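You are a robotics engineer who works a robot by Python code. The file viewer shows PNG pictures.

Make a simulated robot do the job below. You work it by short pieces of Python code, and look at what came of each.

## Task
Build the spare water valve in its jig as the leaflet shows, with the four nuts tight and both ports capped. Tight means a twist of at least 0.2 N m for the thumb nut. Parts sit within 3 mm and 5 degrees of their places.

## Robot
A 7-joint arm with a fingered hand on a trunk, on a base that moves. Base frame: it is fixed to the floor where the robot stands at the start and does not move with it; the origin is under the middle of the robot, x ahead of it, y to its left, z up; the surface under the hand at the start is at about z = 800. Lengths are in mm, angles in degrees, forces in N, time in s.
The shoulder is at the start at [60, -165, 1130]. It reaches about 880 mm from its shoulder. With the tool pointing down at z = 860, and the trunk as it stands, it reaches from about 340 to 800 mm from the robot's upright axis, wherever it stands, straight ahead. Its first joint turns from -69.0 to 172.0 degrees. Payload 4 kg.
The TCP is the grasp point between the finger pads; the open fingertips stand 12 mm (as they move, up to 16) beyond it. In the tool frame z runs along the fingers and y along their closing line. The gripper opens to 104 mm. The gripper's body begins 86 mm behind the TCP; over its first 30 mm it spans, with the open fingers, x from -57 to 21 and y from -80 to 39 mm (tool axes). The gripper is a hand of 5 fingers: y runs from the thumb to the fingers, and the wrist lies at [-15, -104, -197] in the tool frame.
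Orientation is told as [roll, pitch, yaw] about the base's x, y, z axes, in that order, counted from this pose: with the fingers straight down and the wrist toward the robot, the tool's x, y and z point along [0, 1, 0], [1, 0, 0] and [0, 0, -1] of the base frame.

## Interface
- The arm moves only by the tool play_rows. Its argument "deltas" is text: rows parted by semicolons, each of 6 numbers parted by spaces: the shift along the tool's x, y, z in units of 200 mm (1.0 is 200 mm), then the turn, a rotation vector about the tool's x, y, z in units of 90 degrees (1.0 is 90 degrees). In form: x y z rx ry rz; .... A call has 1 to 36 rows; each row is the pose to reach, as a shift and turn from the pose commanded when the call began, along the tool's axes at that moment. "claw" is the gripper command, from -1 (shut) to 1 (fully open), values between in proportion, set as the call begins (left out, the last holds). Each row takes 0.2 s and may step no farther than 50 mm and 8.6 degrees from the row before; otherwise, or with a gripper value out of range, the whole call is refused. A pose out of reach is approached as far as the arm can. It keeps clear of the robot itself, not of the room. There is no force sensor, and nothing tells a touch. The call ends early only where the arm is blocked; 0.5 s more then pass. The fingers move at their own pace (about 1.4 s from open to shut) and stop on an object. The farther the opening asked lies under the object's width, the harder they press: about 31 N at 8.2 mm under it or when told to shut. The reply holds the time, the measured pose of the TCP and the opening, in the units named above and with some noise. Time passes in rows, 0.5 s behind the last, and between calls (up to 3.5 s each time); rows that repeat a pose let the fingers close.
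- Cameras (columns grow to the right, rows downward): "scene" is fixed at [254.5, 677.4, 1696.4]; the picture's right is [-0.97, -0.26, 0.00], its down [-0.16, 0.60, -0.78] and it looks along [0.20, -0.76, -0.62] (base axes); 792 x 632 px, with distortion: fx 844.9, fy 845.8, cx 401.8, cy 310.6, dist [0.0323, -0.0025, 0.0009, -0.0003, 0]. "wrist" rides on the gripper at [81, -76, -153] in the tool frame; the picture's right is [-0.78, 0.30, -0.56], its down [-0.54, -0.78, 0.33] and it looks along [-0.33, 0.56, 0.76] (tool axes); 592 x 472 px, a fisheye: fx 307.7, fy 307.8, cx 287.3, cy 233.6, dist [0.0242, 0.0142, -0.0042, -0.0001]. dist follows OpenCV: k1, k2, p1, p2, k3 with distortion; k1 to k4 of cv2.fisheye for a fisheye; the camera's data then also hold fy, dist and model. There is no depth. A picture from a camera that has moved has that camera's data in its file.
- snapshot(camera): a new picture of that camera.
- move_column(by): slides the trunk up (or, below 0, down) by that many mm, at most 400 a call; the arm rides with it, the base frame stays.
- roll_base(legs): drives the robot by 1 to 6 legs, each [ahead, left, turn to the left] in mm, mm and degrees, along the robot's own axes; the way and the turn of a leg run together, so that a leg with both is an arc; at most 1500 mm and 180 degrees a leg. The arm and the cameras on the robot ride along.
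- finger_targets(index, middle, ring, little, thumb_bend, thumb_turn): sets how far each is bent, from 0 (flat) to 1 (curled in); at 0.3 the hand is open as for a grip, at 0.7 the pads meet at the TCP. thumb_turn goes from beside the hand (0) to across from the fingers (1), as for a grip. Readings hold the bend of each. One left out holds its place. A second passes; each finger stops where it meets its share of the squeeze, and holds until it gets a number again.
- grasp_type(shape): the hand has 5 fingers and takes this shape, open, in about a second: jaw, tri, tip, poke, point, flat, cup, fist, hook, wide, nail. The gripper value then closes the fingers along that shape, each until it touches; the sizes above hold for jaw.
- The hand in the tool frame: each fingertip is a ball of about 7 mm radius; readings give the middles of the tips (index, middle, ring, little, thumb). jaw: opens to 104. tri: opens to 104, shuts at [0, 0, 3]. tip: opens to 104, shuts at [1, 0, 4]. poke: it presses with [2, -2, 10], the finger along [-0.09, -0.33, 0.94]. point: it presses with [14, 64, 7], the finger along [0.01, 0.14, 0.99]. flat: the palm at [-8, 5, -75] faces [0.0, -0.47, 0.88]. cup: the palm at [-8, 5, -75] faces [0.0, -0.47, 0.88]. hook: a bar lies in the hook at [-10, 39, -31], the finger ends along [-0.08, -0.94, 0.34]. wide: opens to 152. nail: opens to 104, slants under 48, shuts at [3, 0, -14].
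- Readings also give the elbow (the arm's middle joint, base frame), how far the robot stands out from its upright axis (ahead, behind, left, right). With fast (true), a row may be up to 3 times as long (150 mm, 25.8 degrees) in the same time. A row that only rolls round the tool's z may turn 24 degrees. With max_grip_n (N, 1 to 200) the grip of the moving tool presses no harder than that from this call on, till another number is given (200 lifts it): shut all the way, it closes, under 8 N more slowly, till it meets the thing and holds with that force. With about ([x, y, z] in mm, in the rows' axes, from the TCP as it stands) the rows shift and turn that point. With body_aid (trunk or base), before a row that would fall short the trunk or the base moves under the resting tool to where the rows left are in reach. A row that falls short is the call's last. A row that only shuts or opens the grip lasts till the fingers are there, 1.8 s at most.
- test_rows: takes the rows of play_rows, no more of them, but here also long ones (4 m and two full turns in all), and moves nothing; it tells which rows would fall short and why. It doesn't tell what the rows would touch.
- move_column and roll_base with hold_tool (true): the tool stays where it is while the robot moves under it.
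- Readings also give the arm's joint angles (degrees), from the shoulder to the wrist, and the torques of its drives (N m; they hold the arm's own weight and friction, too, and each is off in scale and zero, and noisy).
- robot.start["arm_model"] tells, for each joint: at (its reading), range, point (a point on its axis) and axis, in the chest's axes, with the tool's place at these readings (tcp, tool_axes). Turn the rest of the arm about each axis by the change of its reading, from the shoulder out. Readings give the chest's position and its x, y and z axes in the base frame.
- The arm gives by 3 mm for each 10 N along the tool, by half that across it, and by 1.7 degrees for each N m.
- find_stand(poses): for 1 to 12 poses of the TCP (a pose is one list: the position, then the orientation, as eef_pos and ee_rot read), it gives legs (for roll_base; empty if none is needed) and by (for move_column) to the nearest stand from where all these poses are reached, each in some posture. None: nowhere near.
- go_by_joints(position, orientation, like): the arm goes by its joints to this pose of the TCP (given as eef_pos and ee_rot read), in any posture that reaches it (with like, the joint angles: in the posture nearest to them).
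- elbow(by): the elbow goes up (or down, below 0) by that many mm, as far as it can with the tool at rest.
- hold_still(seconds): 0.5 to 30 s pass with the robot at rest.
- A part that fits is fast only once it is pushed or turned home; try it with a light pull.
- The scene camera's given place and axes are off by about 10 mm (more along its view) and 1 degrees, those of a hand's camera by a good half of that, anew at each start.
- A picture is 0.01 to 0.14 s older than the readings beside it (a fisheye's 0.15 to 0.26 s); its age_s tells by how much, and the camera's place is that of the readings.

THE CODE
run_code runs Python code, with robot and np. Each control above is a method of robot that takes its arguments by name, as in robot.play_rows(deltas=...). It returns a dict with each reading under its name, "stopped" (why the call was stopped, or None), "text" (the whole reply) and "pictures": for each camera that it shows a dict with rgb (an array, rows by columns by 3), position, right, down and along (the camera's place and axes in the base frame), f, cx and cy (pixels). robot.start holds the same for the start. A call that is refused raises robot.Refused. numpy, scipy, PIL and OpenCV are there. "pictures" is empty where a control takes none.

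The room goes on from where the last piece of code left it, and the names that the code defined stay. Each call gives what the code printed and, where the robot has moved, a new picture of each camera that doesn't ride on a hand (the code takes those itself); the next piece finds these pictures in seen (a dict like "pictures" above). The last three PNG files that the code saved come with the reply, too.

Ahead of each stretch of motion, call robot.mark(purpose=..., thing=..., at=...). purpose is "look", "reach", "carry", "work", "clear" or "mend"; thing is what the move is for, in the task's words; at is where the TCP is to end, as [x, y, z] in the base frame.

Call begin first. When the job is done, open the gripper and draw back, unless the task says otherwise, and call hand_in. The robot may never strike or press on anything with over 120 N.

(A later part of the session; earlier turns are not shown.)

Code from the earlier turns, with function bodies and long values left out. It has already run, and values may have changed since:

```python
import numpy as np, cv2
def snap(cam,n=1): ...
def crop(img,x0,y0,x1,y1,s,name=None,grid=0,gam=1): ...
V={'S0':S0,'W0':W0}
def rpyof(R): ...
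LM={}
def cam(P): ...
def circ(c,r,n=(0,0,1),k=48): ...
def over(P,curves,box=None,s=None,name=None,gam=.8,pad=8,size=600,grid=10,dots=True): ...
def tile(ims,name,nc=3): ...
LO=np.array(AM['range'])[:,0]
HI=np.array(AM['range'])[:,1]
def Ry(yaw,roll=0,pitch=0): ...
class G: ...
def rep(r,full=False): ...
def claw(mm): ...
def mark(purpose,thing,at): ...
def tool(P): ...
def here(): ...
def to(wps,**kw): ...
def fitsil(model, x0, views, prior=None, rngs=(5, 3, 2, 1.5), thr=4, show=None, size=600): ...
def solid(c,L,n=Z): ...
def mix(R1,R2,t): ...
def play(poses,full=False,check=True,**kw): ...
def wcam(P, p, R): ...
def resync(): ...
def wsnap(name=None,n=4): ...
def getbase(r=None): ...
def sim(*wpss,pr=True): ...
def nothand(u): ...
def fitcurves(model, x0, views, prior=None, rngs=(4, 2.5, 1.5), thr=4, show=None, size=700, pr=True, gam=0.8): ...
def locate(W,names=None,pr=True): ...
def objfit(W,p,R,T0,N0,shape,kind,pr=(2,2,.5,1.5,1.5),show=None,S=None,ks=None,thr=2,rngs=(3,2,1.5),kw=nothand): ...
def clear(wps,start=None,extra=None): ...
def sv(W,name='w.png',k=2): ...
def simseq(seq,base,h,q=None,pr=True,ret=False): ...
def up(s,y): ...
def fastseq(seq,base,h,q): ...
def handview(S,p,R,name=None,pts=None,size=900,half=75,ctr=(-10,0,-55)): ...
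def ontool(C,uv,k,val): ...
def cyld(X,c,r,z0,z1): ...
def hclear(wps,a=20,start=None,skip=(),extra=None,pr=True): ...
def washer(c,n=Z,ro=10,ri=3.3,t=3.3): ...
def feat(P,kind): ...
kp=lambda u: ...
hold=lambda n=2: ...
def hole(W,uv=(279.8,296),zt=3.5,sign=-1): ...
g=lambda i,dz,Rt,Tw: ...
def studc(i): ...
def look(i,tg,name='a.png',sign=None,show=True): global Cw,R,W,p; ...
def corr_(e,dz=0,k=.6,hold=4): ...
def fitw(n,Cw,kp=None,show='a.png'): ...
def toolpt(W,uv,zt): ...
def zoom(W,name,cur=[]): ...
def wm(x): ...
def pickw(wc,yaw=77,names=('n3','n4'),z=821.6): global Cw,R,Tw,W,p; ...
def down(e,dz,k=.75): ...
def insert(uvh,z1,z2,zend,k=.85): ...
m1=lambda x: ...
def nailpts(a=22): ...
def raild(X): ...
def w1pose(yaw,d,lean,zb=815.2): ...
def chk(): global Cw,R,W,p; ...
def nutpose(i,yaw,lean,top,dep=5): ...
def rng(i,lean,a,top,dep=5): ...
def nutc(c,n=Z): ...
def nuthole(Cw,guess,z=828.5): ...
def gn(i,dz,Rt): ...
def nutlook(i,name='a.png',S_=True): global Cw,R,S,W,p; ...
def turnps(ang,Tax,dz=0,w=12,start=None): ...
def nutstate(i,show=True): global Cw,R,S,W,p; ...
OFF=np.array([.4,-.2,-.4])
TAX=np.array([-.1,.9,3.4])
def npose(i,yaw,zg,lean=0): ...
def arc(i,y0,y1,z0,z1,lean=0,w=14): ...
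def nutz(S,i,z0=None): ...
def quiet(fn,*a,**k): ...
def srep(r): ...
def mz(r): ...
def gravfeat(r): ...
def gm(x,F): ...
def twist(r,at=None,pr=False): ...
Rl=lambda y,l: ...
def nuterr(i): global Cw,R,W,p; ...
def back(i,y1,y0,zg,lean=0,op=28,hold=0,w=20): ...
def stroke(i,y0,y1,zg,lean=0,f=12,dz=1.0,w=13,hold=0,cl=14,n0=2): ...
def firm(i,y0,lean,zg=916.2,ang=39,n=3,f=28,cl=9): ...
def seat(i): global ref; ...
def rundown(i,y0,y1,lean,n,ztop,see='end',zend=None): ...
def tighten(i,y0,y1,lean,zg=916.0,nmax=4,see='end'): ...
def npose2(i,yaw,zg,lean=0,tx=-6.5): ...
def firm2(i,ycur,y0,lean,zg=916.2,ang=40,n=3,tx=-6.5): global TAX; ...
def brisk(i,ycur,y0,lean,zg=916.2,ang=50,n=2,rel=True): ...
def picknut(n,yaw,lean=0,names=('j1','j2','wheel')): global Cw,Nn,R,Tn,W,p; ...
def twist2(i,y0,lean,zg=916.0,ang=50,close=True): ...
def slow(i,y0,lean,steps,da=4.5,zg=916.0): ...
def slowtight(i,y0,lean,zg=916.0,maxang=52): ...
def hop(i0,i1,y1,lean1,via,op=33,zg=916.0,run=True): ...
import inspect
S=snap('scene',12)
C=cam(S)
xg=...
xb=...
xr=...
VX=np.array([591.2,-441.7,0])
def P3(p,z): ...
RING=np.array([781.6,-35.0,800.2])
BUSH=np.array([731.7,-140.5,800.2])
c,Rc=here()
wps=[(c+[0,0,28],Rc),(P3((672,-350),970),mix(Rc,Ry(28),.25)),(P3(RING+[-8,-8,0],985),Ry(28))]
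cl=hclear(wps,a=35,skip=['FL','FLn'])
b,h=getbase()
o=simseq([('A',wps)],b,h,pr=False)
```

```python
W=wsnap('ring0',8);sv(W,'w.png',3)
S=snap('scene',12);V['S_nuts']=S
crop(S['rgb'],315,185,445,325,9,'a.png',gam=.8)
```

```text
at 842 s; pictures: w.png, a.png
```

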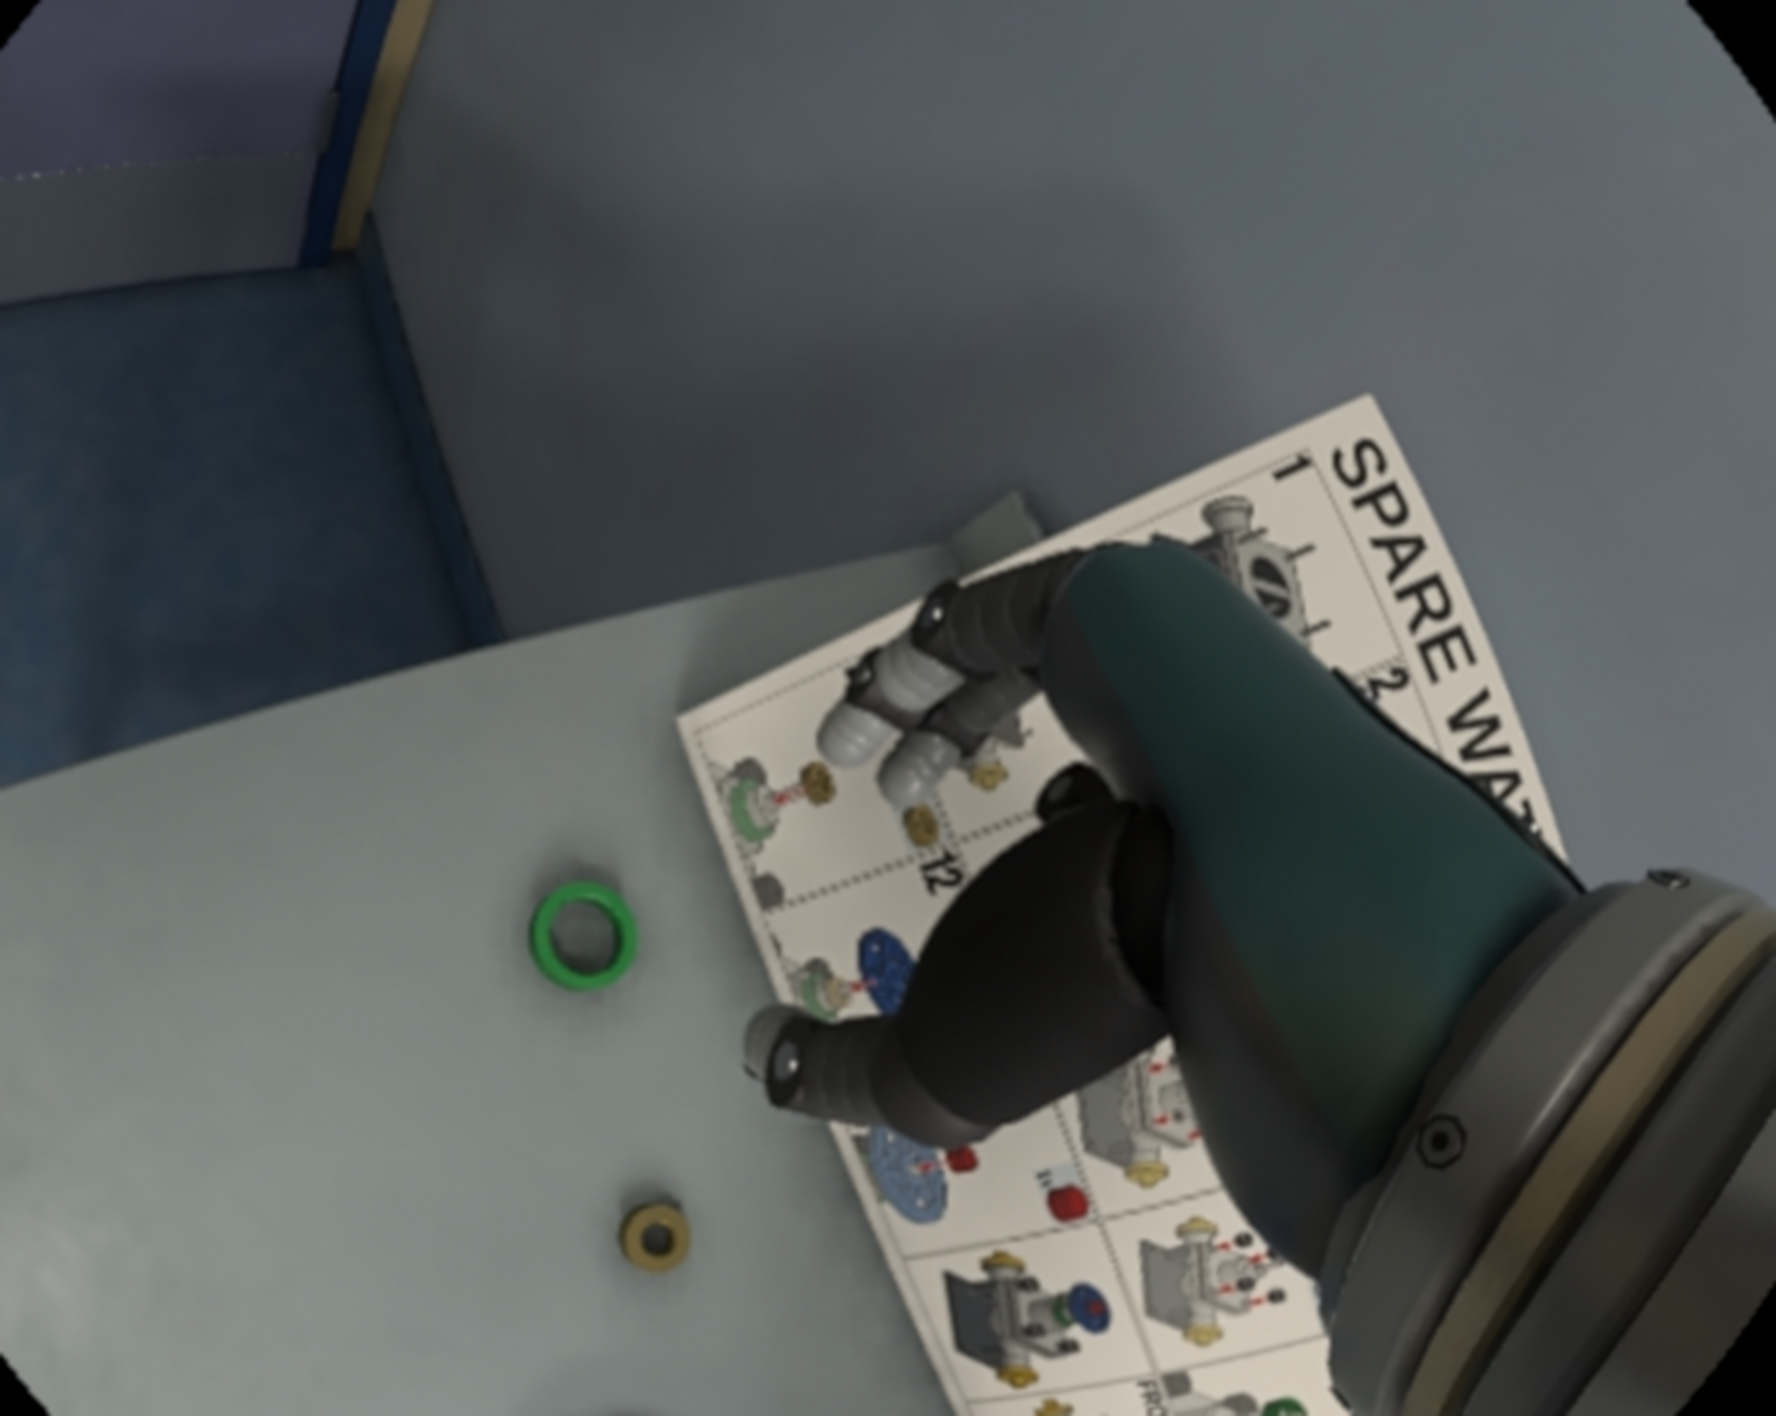

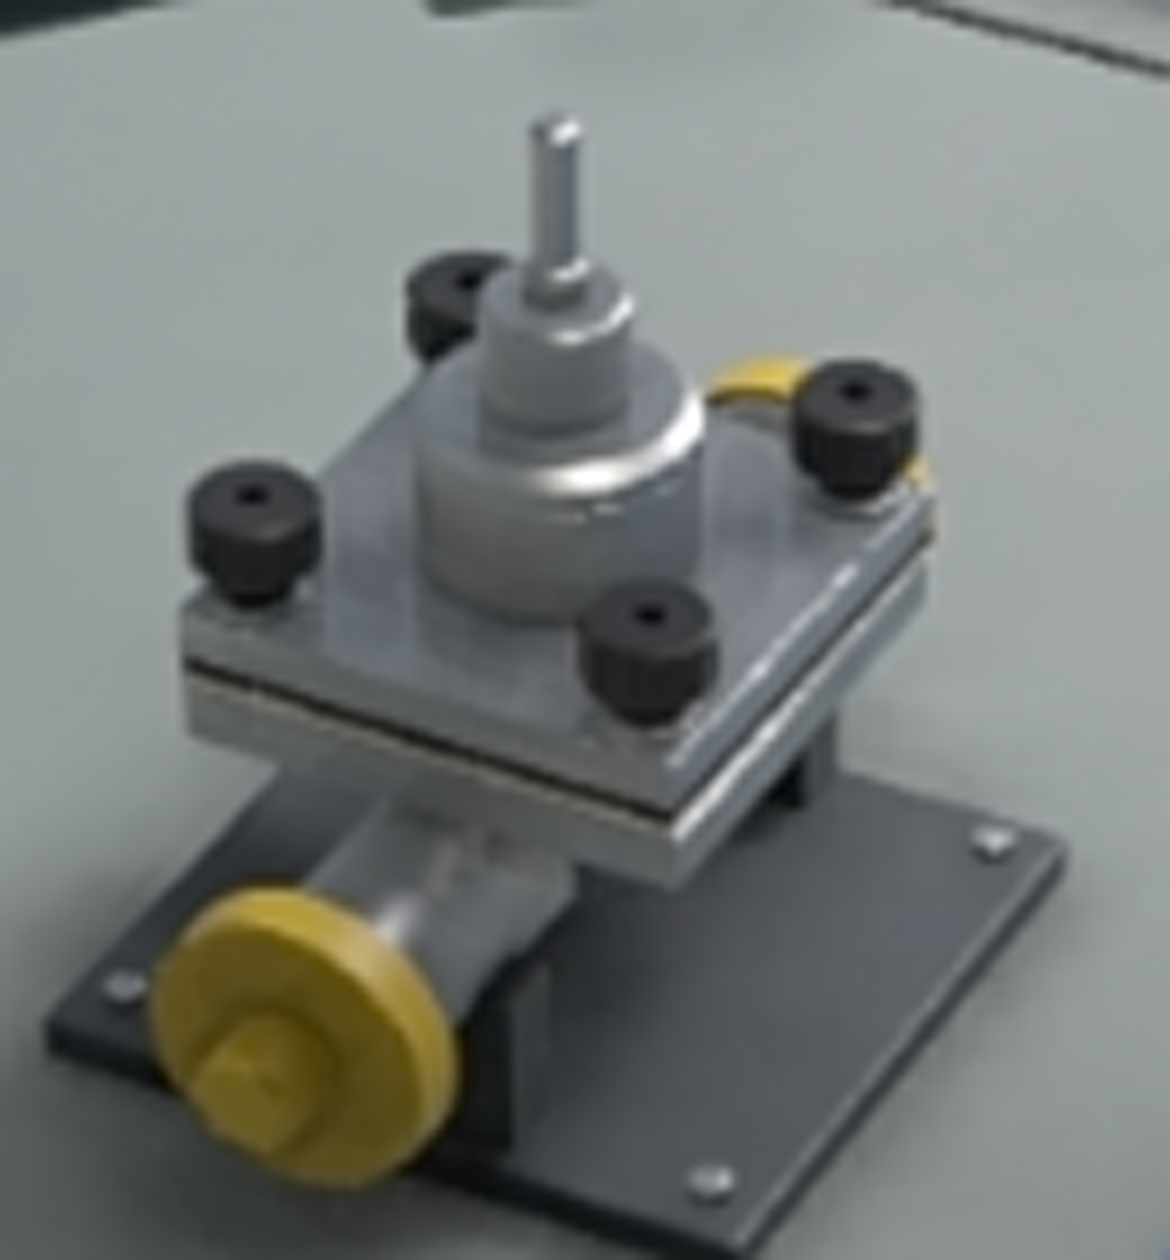

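```python
r=robot.move_column(by=-135);G.r=r;resync();rep(r,True);print(r['chest position'],G.cp,G.op)
W=wsnap('ring1',8);sv(W,'w.png',2)
p,R=tool(W);print(p,rpyof(R))
rs=lambda x:[solid([x[0],x[1],800.2],[(0,x[2]),(x[3]-.7,x[2]),(x[3],x[2]-.7)])]
xg=fitsil(rs,[781.6,-35,20,12.4],[(cam('ring1'),'green',1,nothand),(cam('ring0'),'green',1,nothand)],show='a.png')
xb=fitsil(rs,[731.7,-140.5,12,10],[(cam('ring1'),'yellow',1,None),(cam('ring0'),'yellow',1,None)],show='b.png')
```

```text
t 844.0 pos [775.4, -42.8, 850.8] rot [-0.2, -0.2, 27.7] w 52.2 | meas-cmd [ 0.8 -0.2  0.5] [-0.1 -0.  -0.1] | q [59, -7, -64, 47, 42, -51, 10] 
   tips [[9.8, 33.9, 4.3], [-9.7, 34.1, 3.8], [-25.2, -7.0, -55.6], [-36.4, -7.7, -62.0], [0.5, -35.6, 3.0]] bend [0.49, 0.49, 0.95, 0.96, 0.51, 1.0] tq [18.28, -3.56, 4.75, 4.84, -0.08, 0.79, -0.07]
[98.8, -104.4, 1241.2] [774.64 -42.63 850.3 ] [0. 0. 0.]
[774.64 -42.63 850.3 ] [-0.11 -0.2  27.75]
  fit [781.57 -35.26  19.67  13.15] [(43, 0.16), (41, 1.1)]
  fit [ 732.4  -141.23   12.77    8.99] [(76, 0.06), (44, 0.77)]
at 844 s; pictures: scene, w.png, a.png, b.png
```

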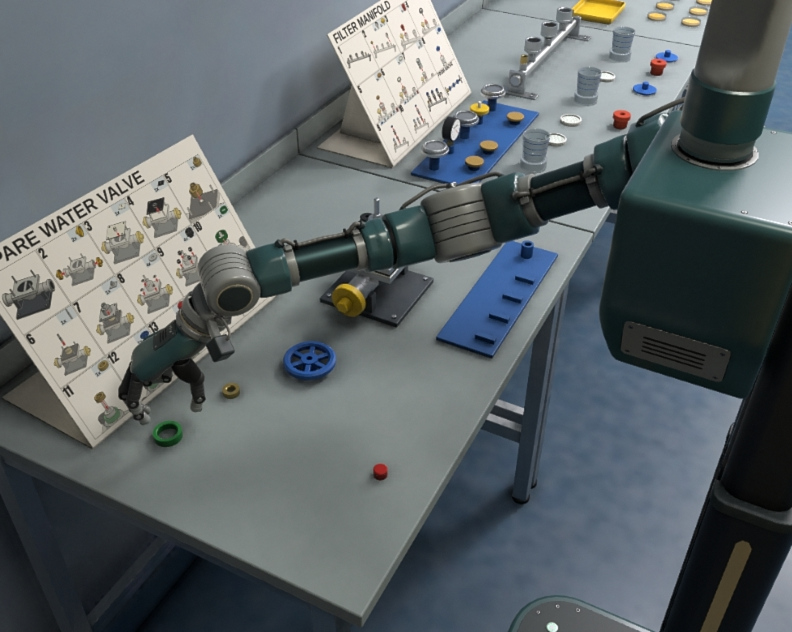

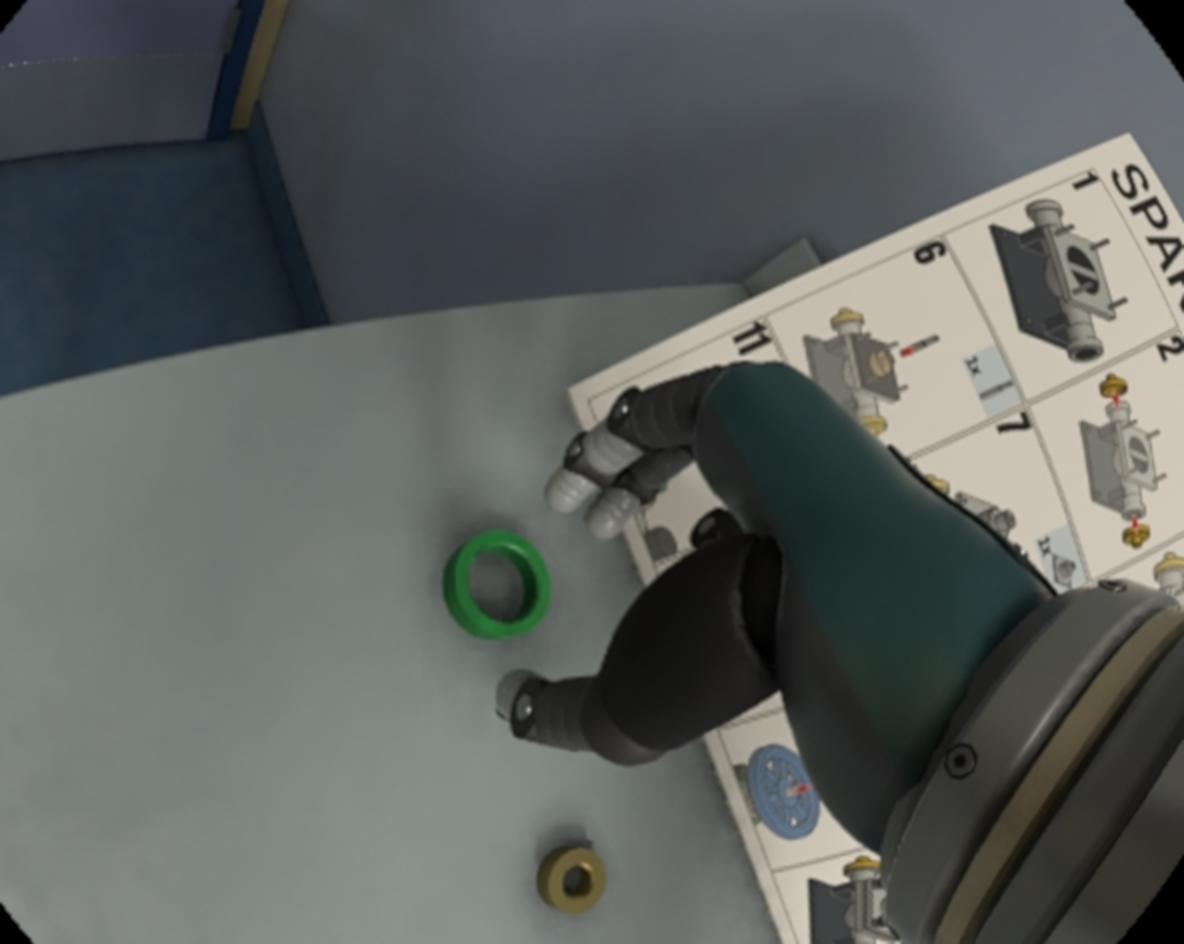

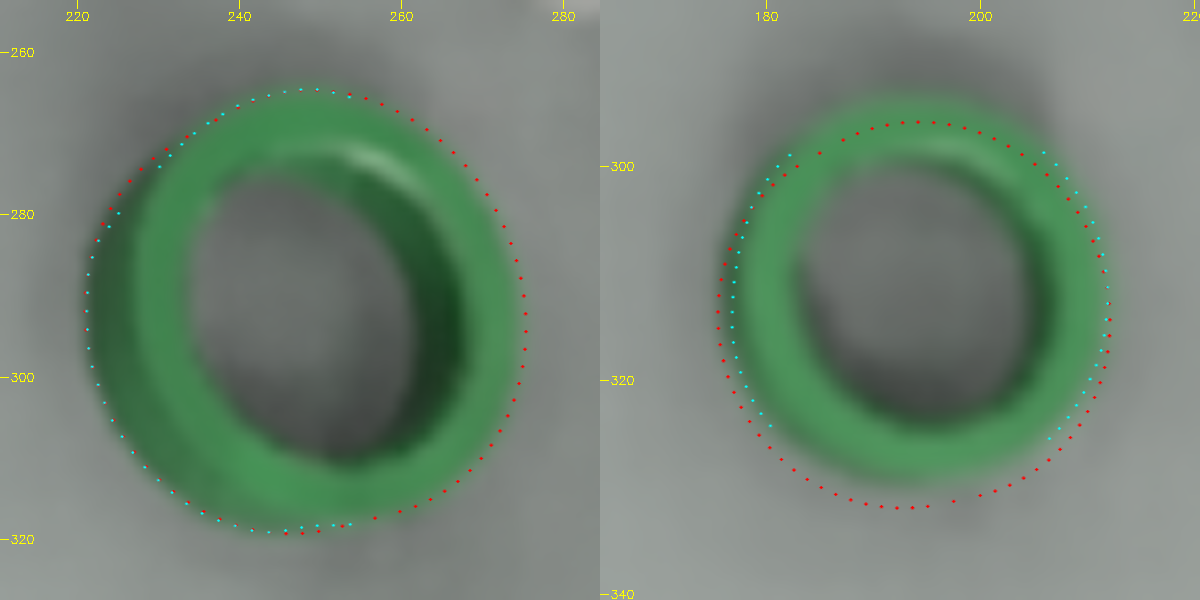

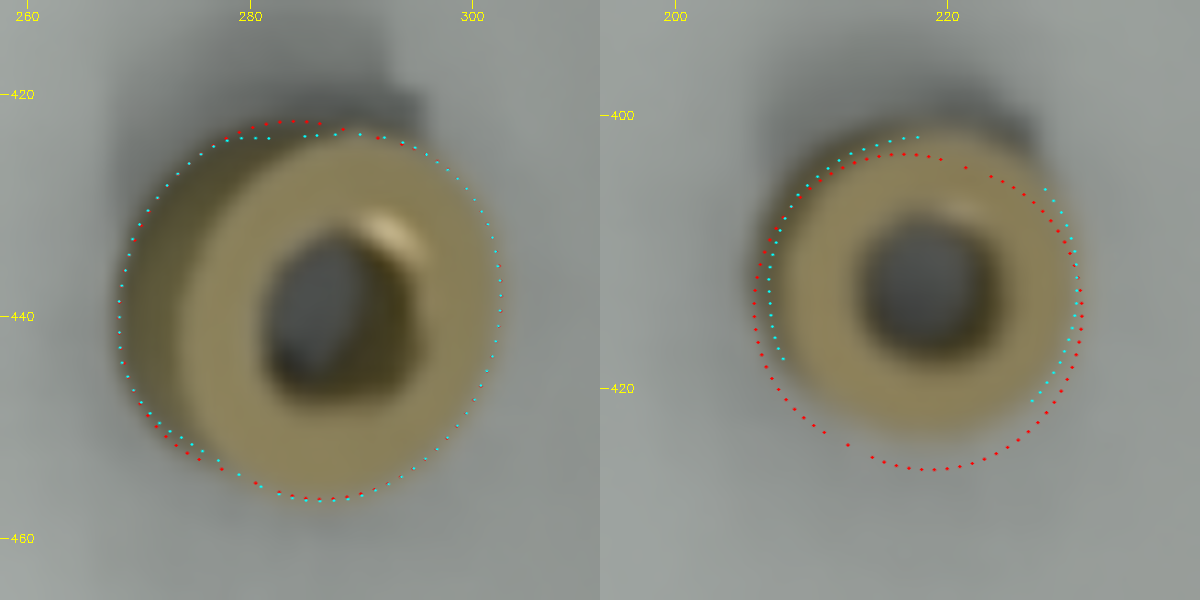

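```python
W2=snap('wrist',16)
def sharp(im,s=1.0,k=1.2): return np.clip(im+k*(im-cv2.GaussianBlur(im,(0,0),s)),0,255)
tile([crop(sharp(W2['rgb']),262,416,310,464,14,gam=.6),crop(sharp(W2['rgb']),215,258,283,326,672/68,gam=.7)],'a.png')
Cw=cam('ring1')
xg=fitsil(rs,[781.6,-35,20,12.4],[(Cw,'green',1,None)])
x=fitcurves(lambda x:[(circ([x[0],x[1],812.6],x[2]),0)],[781.5,-35.2,14.5],[(Cw,1,None)],show='b.png',rngs=(1.5,1.2,1))
x=fitcurves(lambda x:[(circ([x[0],x[1],809.6],x[2]),0)],[732.4,-141.2,6],[(Cw,1,None)],show='c.png',rngs=(1.5,1.2,1))
```

```text
fit [781.67 -35.3   19.8   11.95] [(75, 0.09)]
  fit [780.3  -35.69  14.24] [(39, 0.2)]
  fit [ 731.44 -139.88    6.2 ] [(44, 0.14)]
at 844 s; pictures: a.png, b.png, c.png
```

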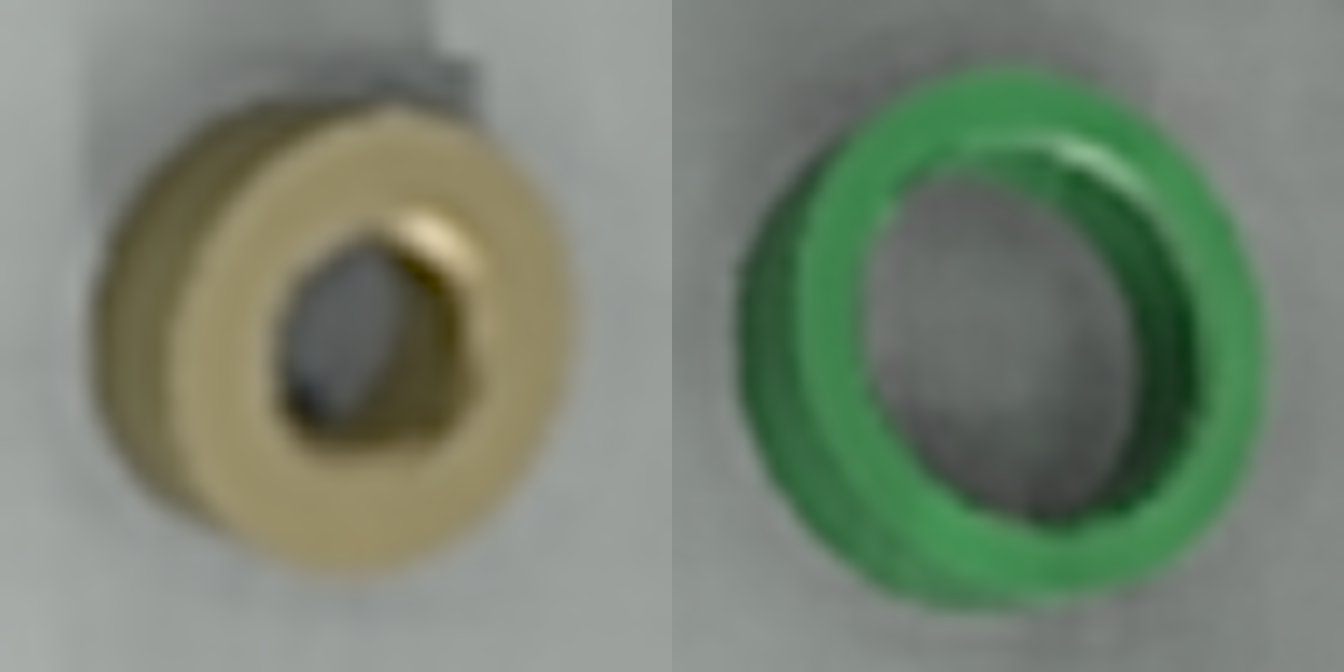

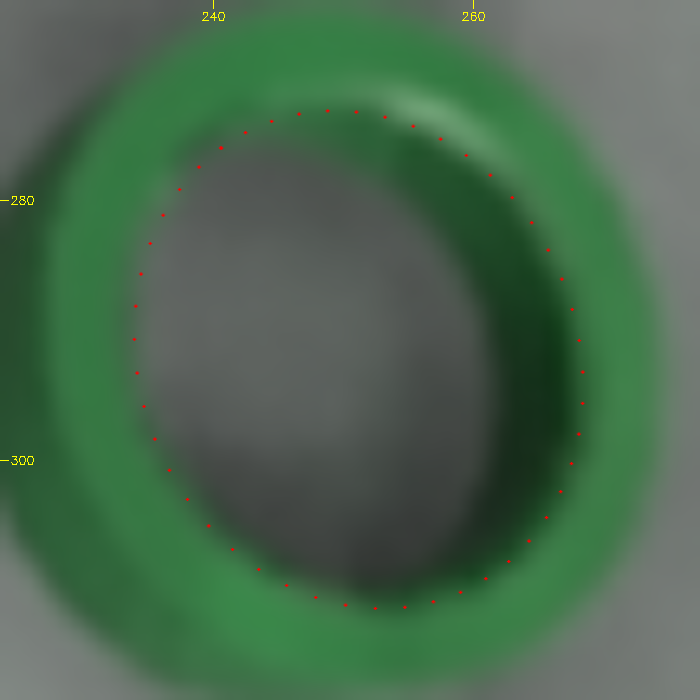

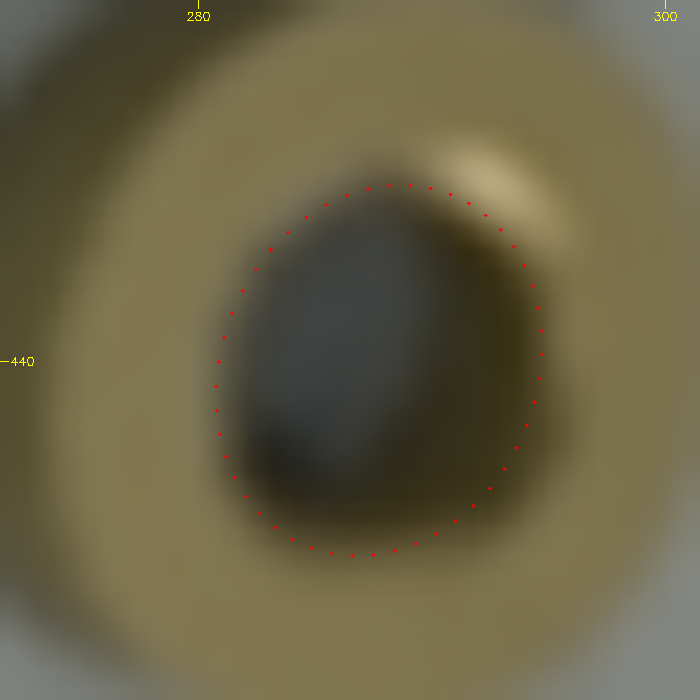

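```python
RING=np.array([781.6,-35.3,800.2]);print(TAX,OFF)
G.op=np.array([.8,-.1,0.]);G.oR=np.eye(3)
Rg=Ry(28)
wps=[(P3(RING,832),Rg),(P3(RING,813.6),Rg)]
clear(wps)
to(wps,v=14,w=5,hold=1,claw=claw(48),full=True)
W=wsnap('ring2',4);p,R=tool(W);print(p,rpyof(R));sv(W,'w.png',2)
xg=fitsil(lambda x:rs([x[0],x[1],19.8,12]),[781.6,-35.3],[(cam('ring2'),'green',1,nothand)],show='a.png');print('ring in tool',R.T@(np.r_[xg,812.2]-p))
```

```text
[-0.1  0.9  3.4] [ 0.4 -0.2 -0.4]
leaflet clearance [239.0, 269.0, 62.0, 99.0, 124.0, 43.0, 37.0, 220.0, 197.0]
t 846.3 pos [781.4, -35.9, 813.5] rot [0.0, -0.1, 28.3] w 48.6 | meas-cmd [ 0.6 -0.7 -0.1] [ 0.  -0.1  0.3] | q [61, -10, -73, 36, 51, -42, 8] 
   tips [[8.3, 31.6, 3.4], [-9.2, 31.6, 3.8], [-25.2, -7.0, -55.6], [-36.0, -9.2, -62.1], [0.6, -31.1, 3.1]] bend [0.52, 0.52, 0.95, 0.96, 0.51, 1.0] tq [18.45, -2.91, 3.66, 4.75, -0.14, 0.62, 0.03]
[780.75 -35.8  813.4 ] [ 0.02 -0.15 28.3 ]
  fit [782.21 -36.26] [(17, 0.09)]
ring in tool [-1.09  1.06  1.21]
at 846 s; pictures: scene, w.png, a.png
```

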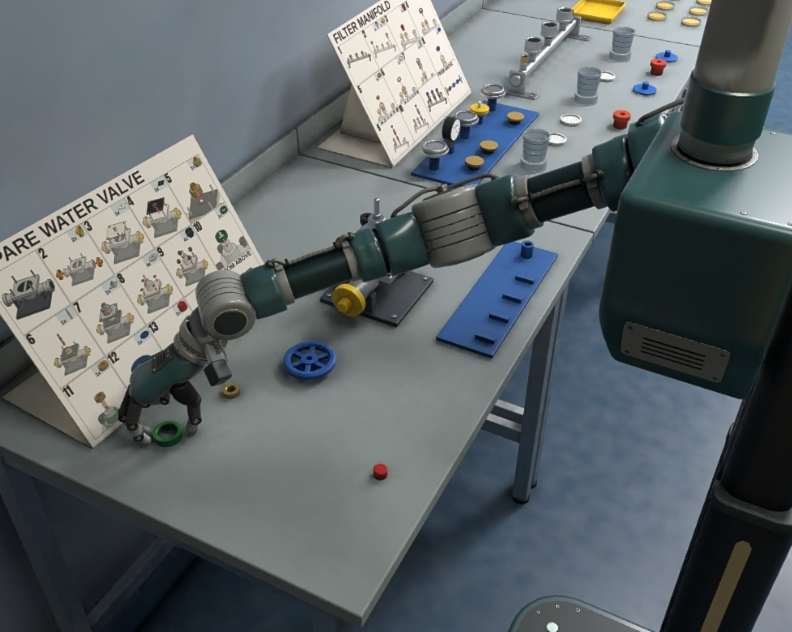

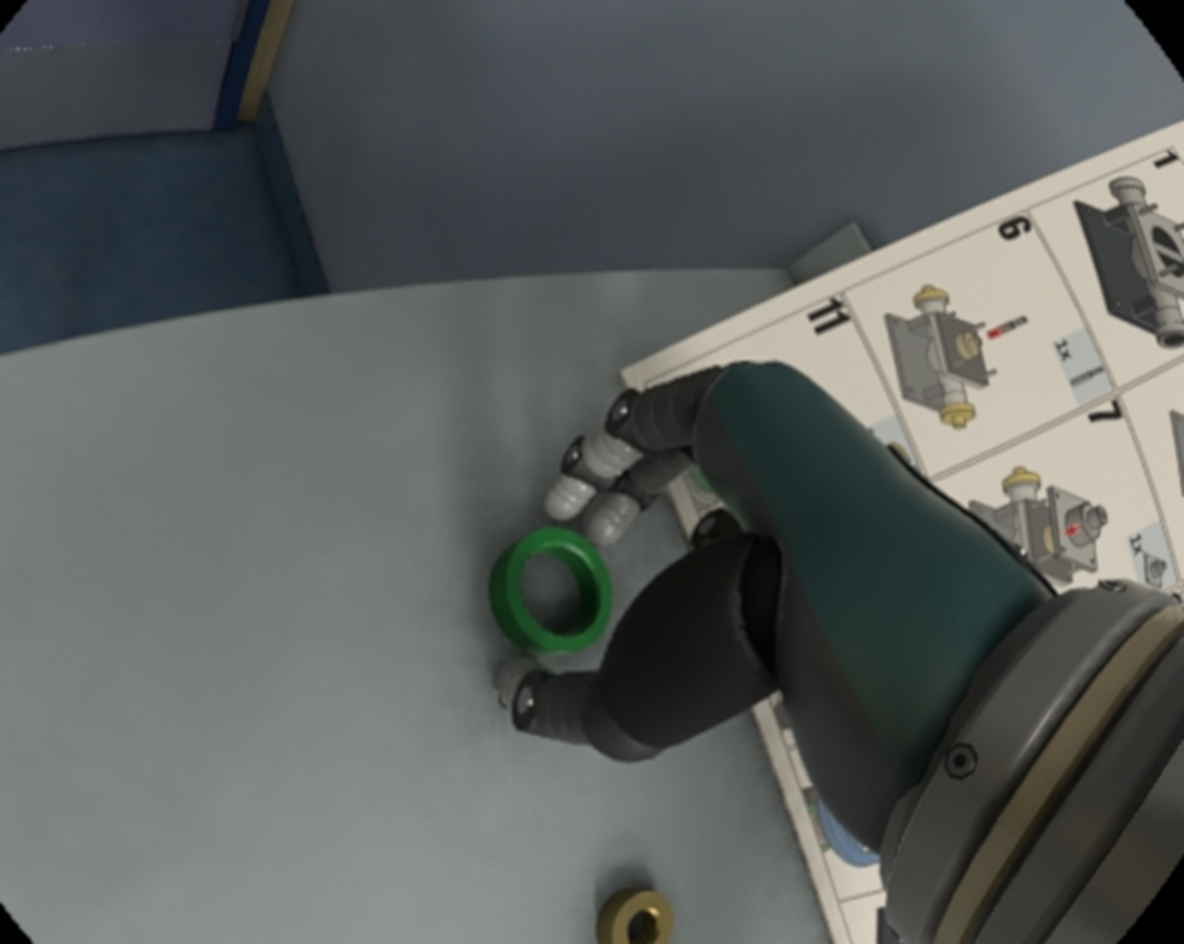

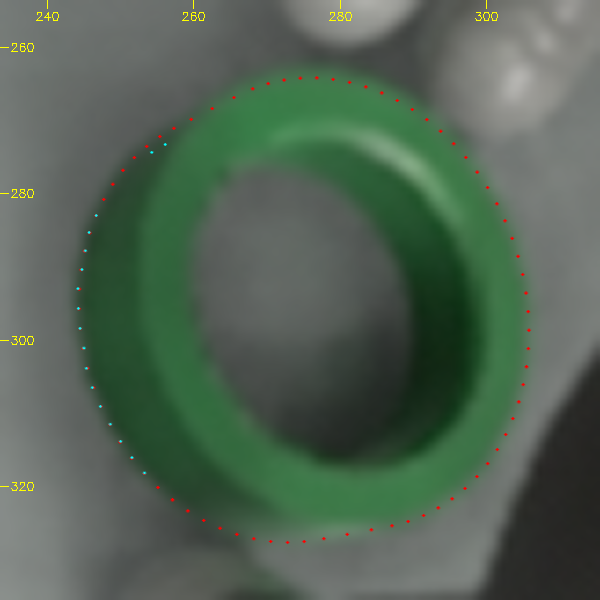

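```python
pz=G.cp+[0.3,0,-.7]
r=play([(pz,G.cR)]*4,full=True,claw=claw(32),max_grip_n=8,check=False)
W=wsnap('ring3',2)
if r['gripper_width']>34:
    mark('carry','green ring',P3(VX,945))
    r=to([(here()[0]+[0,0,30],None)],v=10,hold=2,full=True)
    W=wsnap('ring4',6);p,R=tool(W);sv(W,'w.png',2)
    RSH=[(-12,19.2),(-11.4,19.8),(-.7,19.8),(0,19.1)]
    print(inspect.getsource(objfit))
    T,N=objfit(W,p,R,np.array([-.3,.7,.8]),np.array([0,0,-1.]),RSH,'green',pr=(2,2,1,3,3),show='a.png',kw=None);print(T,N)
```

```text
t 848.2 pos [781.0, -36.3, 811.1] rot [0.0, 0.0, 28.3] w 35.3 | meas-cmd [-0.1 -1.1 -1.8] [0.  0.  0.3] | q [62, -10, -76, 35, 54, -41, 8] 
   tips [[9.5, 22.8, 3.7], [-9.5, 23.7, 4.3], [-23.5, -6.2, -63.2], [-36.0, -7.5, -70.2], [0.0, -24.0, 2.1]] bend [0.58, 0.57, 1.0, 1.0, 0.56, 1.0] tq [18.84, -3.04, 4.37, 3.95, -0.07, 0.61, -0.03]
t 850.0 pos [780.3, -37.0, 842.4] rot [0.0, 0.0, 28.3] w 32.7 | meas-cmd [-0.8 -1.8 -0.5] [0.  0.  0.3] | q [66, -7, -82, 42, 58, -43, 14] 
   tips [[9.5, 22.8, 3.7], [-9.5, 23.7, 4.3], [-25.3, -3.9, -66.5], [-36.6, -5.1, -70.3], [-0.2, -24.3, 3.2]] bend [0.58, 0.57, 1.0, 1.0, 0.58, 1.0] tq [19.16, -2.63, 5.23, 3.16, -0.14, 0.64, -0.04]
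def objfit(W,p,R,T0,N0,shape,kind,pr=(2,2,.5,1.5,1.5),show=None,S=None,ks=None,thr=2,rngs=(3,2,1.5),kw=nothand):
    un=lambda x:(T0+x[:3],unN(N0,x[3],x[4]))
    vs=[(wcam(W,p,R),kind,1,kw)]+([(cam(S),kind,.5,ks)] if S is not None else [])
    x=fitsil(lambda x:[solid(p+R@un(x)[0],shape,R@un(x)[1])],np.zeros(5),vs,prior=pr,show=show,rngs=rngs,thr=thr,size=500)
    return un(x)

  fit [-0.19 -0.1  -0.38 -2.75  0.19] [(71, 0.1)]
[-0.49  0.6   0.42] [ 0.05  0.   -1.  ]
at 850 s; pictures: scene, w.png, a.png
```

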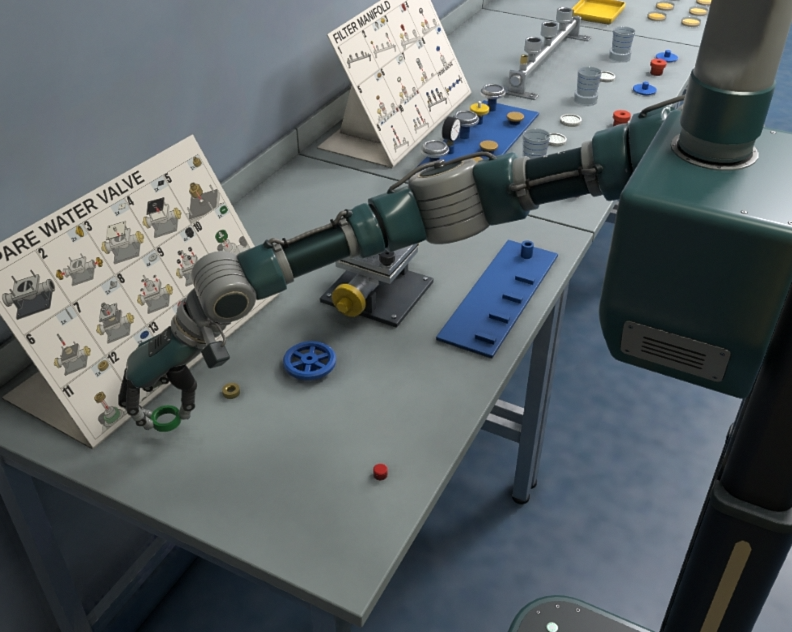

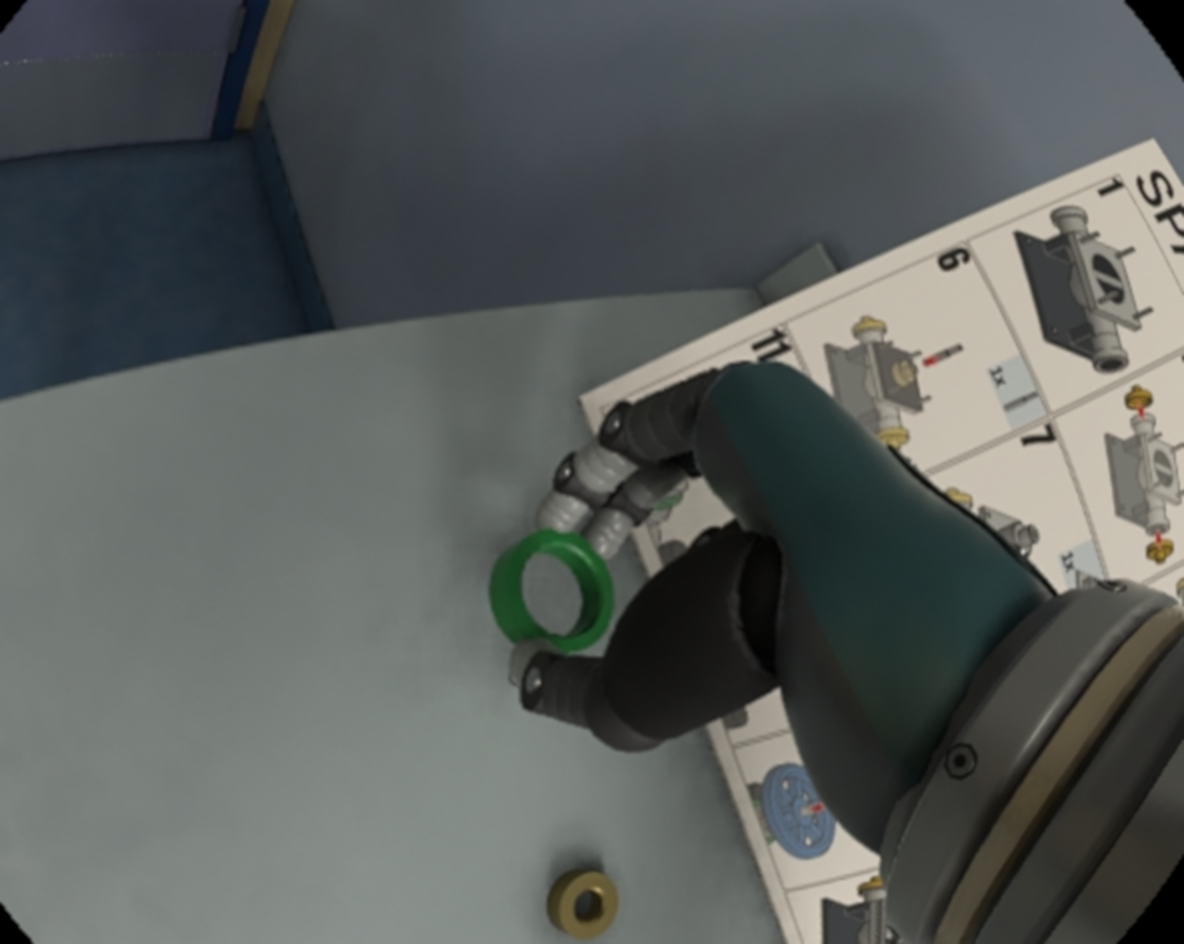

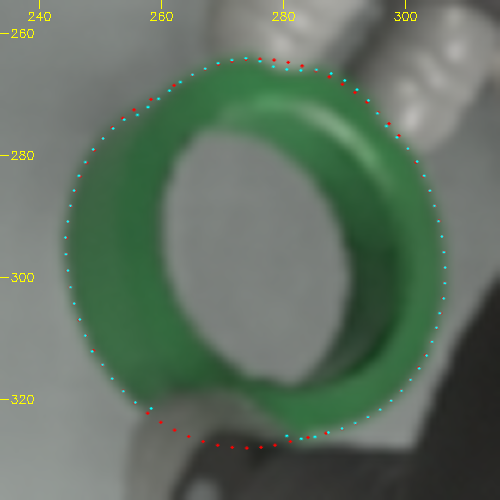

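```python
G.op=OFF.copy();G.oR=np.eye(3)
Rv=Ry(4);Tr=np.array([-.5,.6,12.4])
def vp(z,T=Tr,R=None,c=VX):
    R=Rv if R is None else R
    return P3(c,z)-R@T
wps=[(P3((765,-70),900),Ry(26)),(P3((660,-300),1000),Ry(12)),(vp(1003)+[8,18,0],Rv),(vp(998),Rv),(vp(959),Rv)]
ex=np.vstack([circ([-.5,.6,z],r) for z in(.4,12.4) for r in (14.3,19.8)])
cl=hclear(wps,a=23,extra=ex);clear(wps);sim(wps)
if cl[0]>3:
    r=to(wps[:-1],v=40,w=6)
    r=to(wps[-1:],v=14,hold=3,full=True)
    W=wsnap('ring5',6);p,R=locate(W,['j1','j2','j4','wheel']);sv(W,'w.png',2);print(p,rpyof(R))
```

```text
clearance [(np.float64(4.0), 'neck', 'part', [591, -441, 971]), (np.float64(8.8), 'sp', 'part', [591, -441, 971]), (np.float64(10.3), 'sp2', 'part', [591, -441, 995])]
leaflet clearance [261.0, 290.0, 83.0, 120.0, 141.0, 61.0, 59.0, 242.0, 219.0]
  0      [67, 68, -75, 109, 62, -54, 32] margin j2 24  elbz 1120 sp 201 elb [199, -602, 1189]
t 853.9 pos [589.5, -441.7, 1010.1] rot [0.2, -0.1, 4.3] w 33.5 | meas-cmd [-0.7 -0.7 -0.7] [ 0.2 -0.1  0.3] | q [72, 68, -74, 110, 66, -59, 31] 
t 855.6 pos [590.9, -441.6, 971.4] rot [0.2, -0.1, 4.3] w 33.9 | meas-cmd [ 0.7 -0.6 -0.4] [ 0.2 -0.1  0.3] | q [68, 67, -75, 109, 61, -55, 32] 
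   tips [[9.5, 22.8, 3.7], [-9.5, 23.7, 4.3], [-26.3, -3.1, -64.9], [-36.6, -5.1, -70.3], [-0.4, -24.0, 2.3]] bend [0.58, 0.57, 1.0, 1.0, 0.56, 1.0] tq [12.92, 4.75, 8.03, 1.55, -0.3, 0.5, 0.05]
  locate ['j1', 'j2', 'j4', 'wheel'] [ 0.34 -0.57  0.02 -0.02 -0.02 -0.02] res 0.29
[ 590.66 -442.19  971.68] [ 0.16 -0.1   4.27]
at 856 s; pictures: scene, w.png
```

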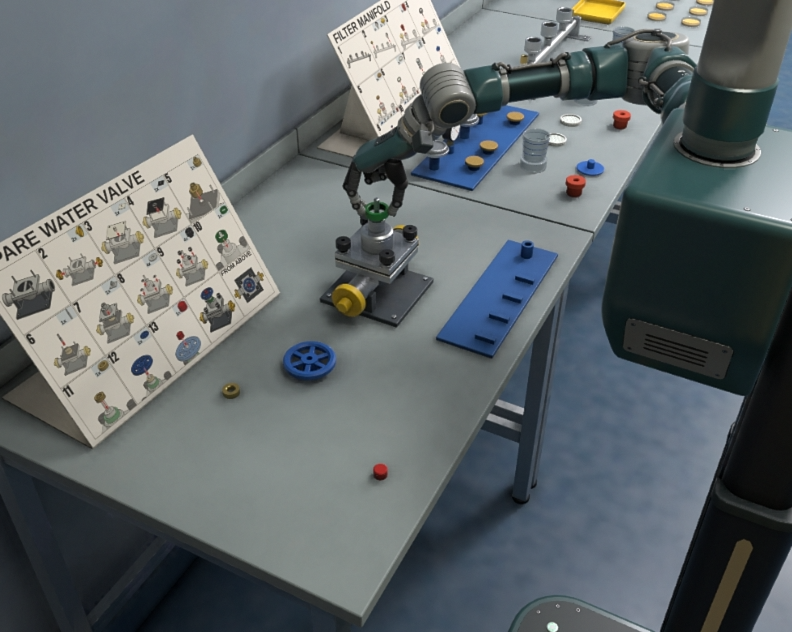

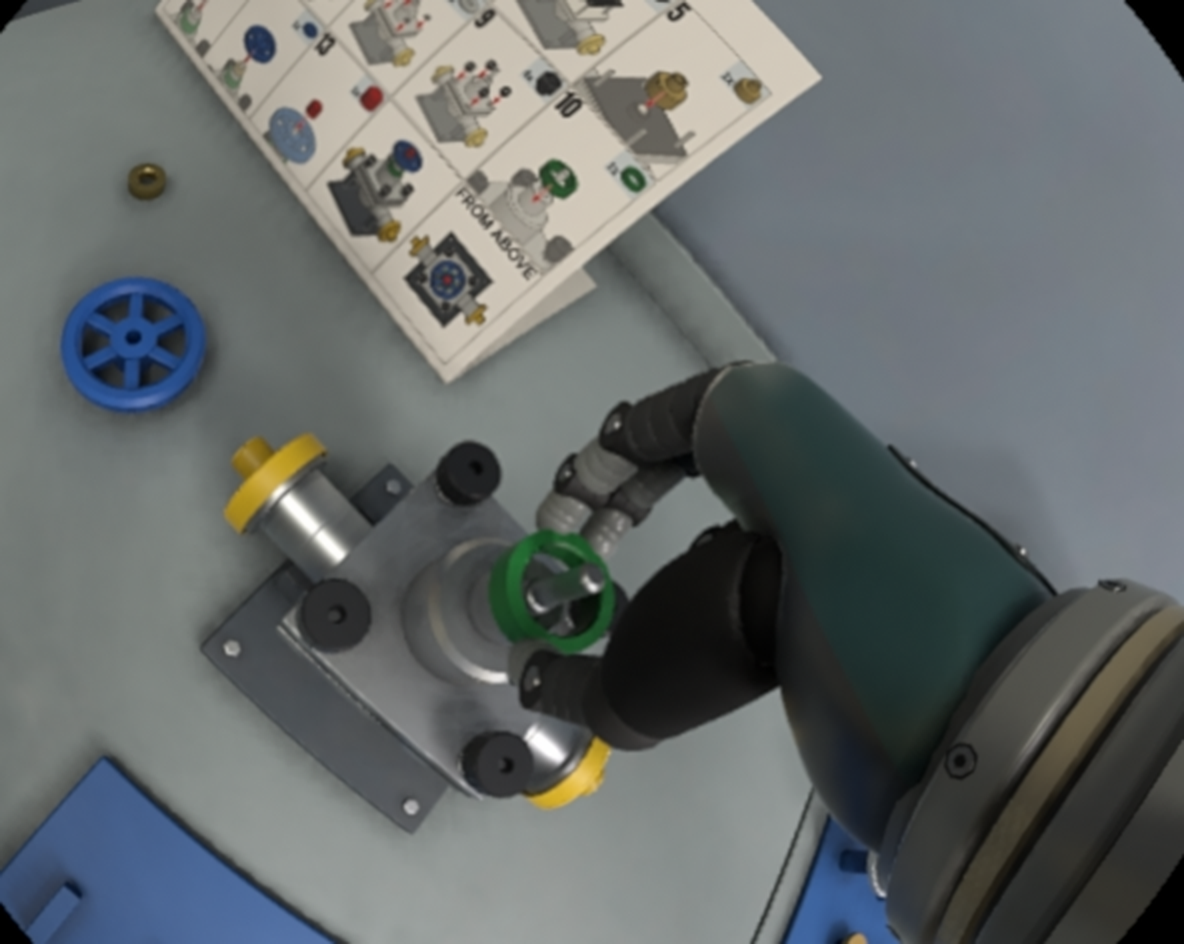

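```python
S=snap('scene',10)
T,N=objfit(W,p,R,np.array([-.5,.6,.5]),np.array([0,0,-1.]),RSH,'green',pr=(2,2,1,3,3),show='a.png',kw=None,S=S);print(T,N)
ctop=p+R@T;n=R@N;cb=ctop-12*n;print('ring bottom',cb,'n',n)
Cw=wcam(W,p,R)
cur=[circ(P3(VX,932),14),circ(P3(VX,954),14),circ(P3(VX,959.5),5.5,k=24),circ(P3((590.7,-441.9),988.6),4,k=24),circ(P3(VX,898),26)]
tile([over(Cw,cur,size=800,gam=.6),over(cam(S),cur,size=800,gam=.7)],'b.png')
```

```text
fit [ 0.47 -0.38 -0.54 -4.03 -0.55] [(66, 0.16), (80, 0.11)]
[-0.03  0.22 -0.04] [ 0.07 -0.01 -1.  ]
ring bottom [ 591.07 -443.01  959.75] n [-0.02  0.07  1.  ]
at 856 s; pictures: a.png, b.png
```

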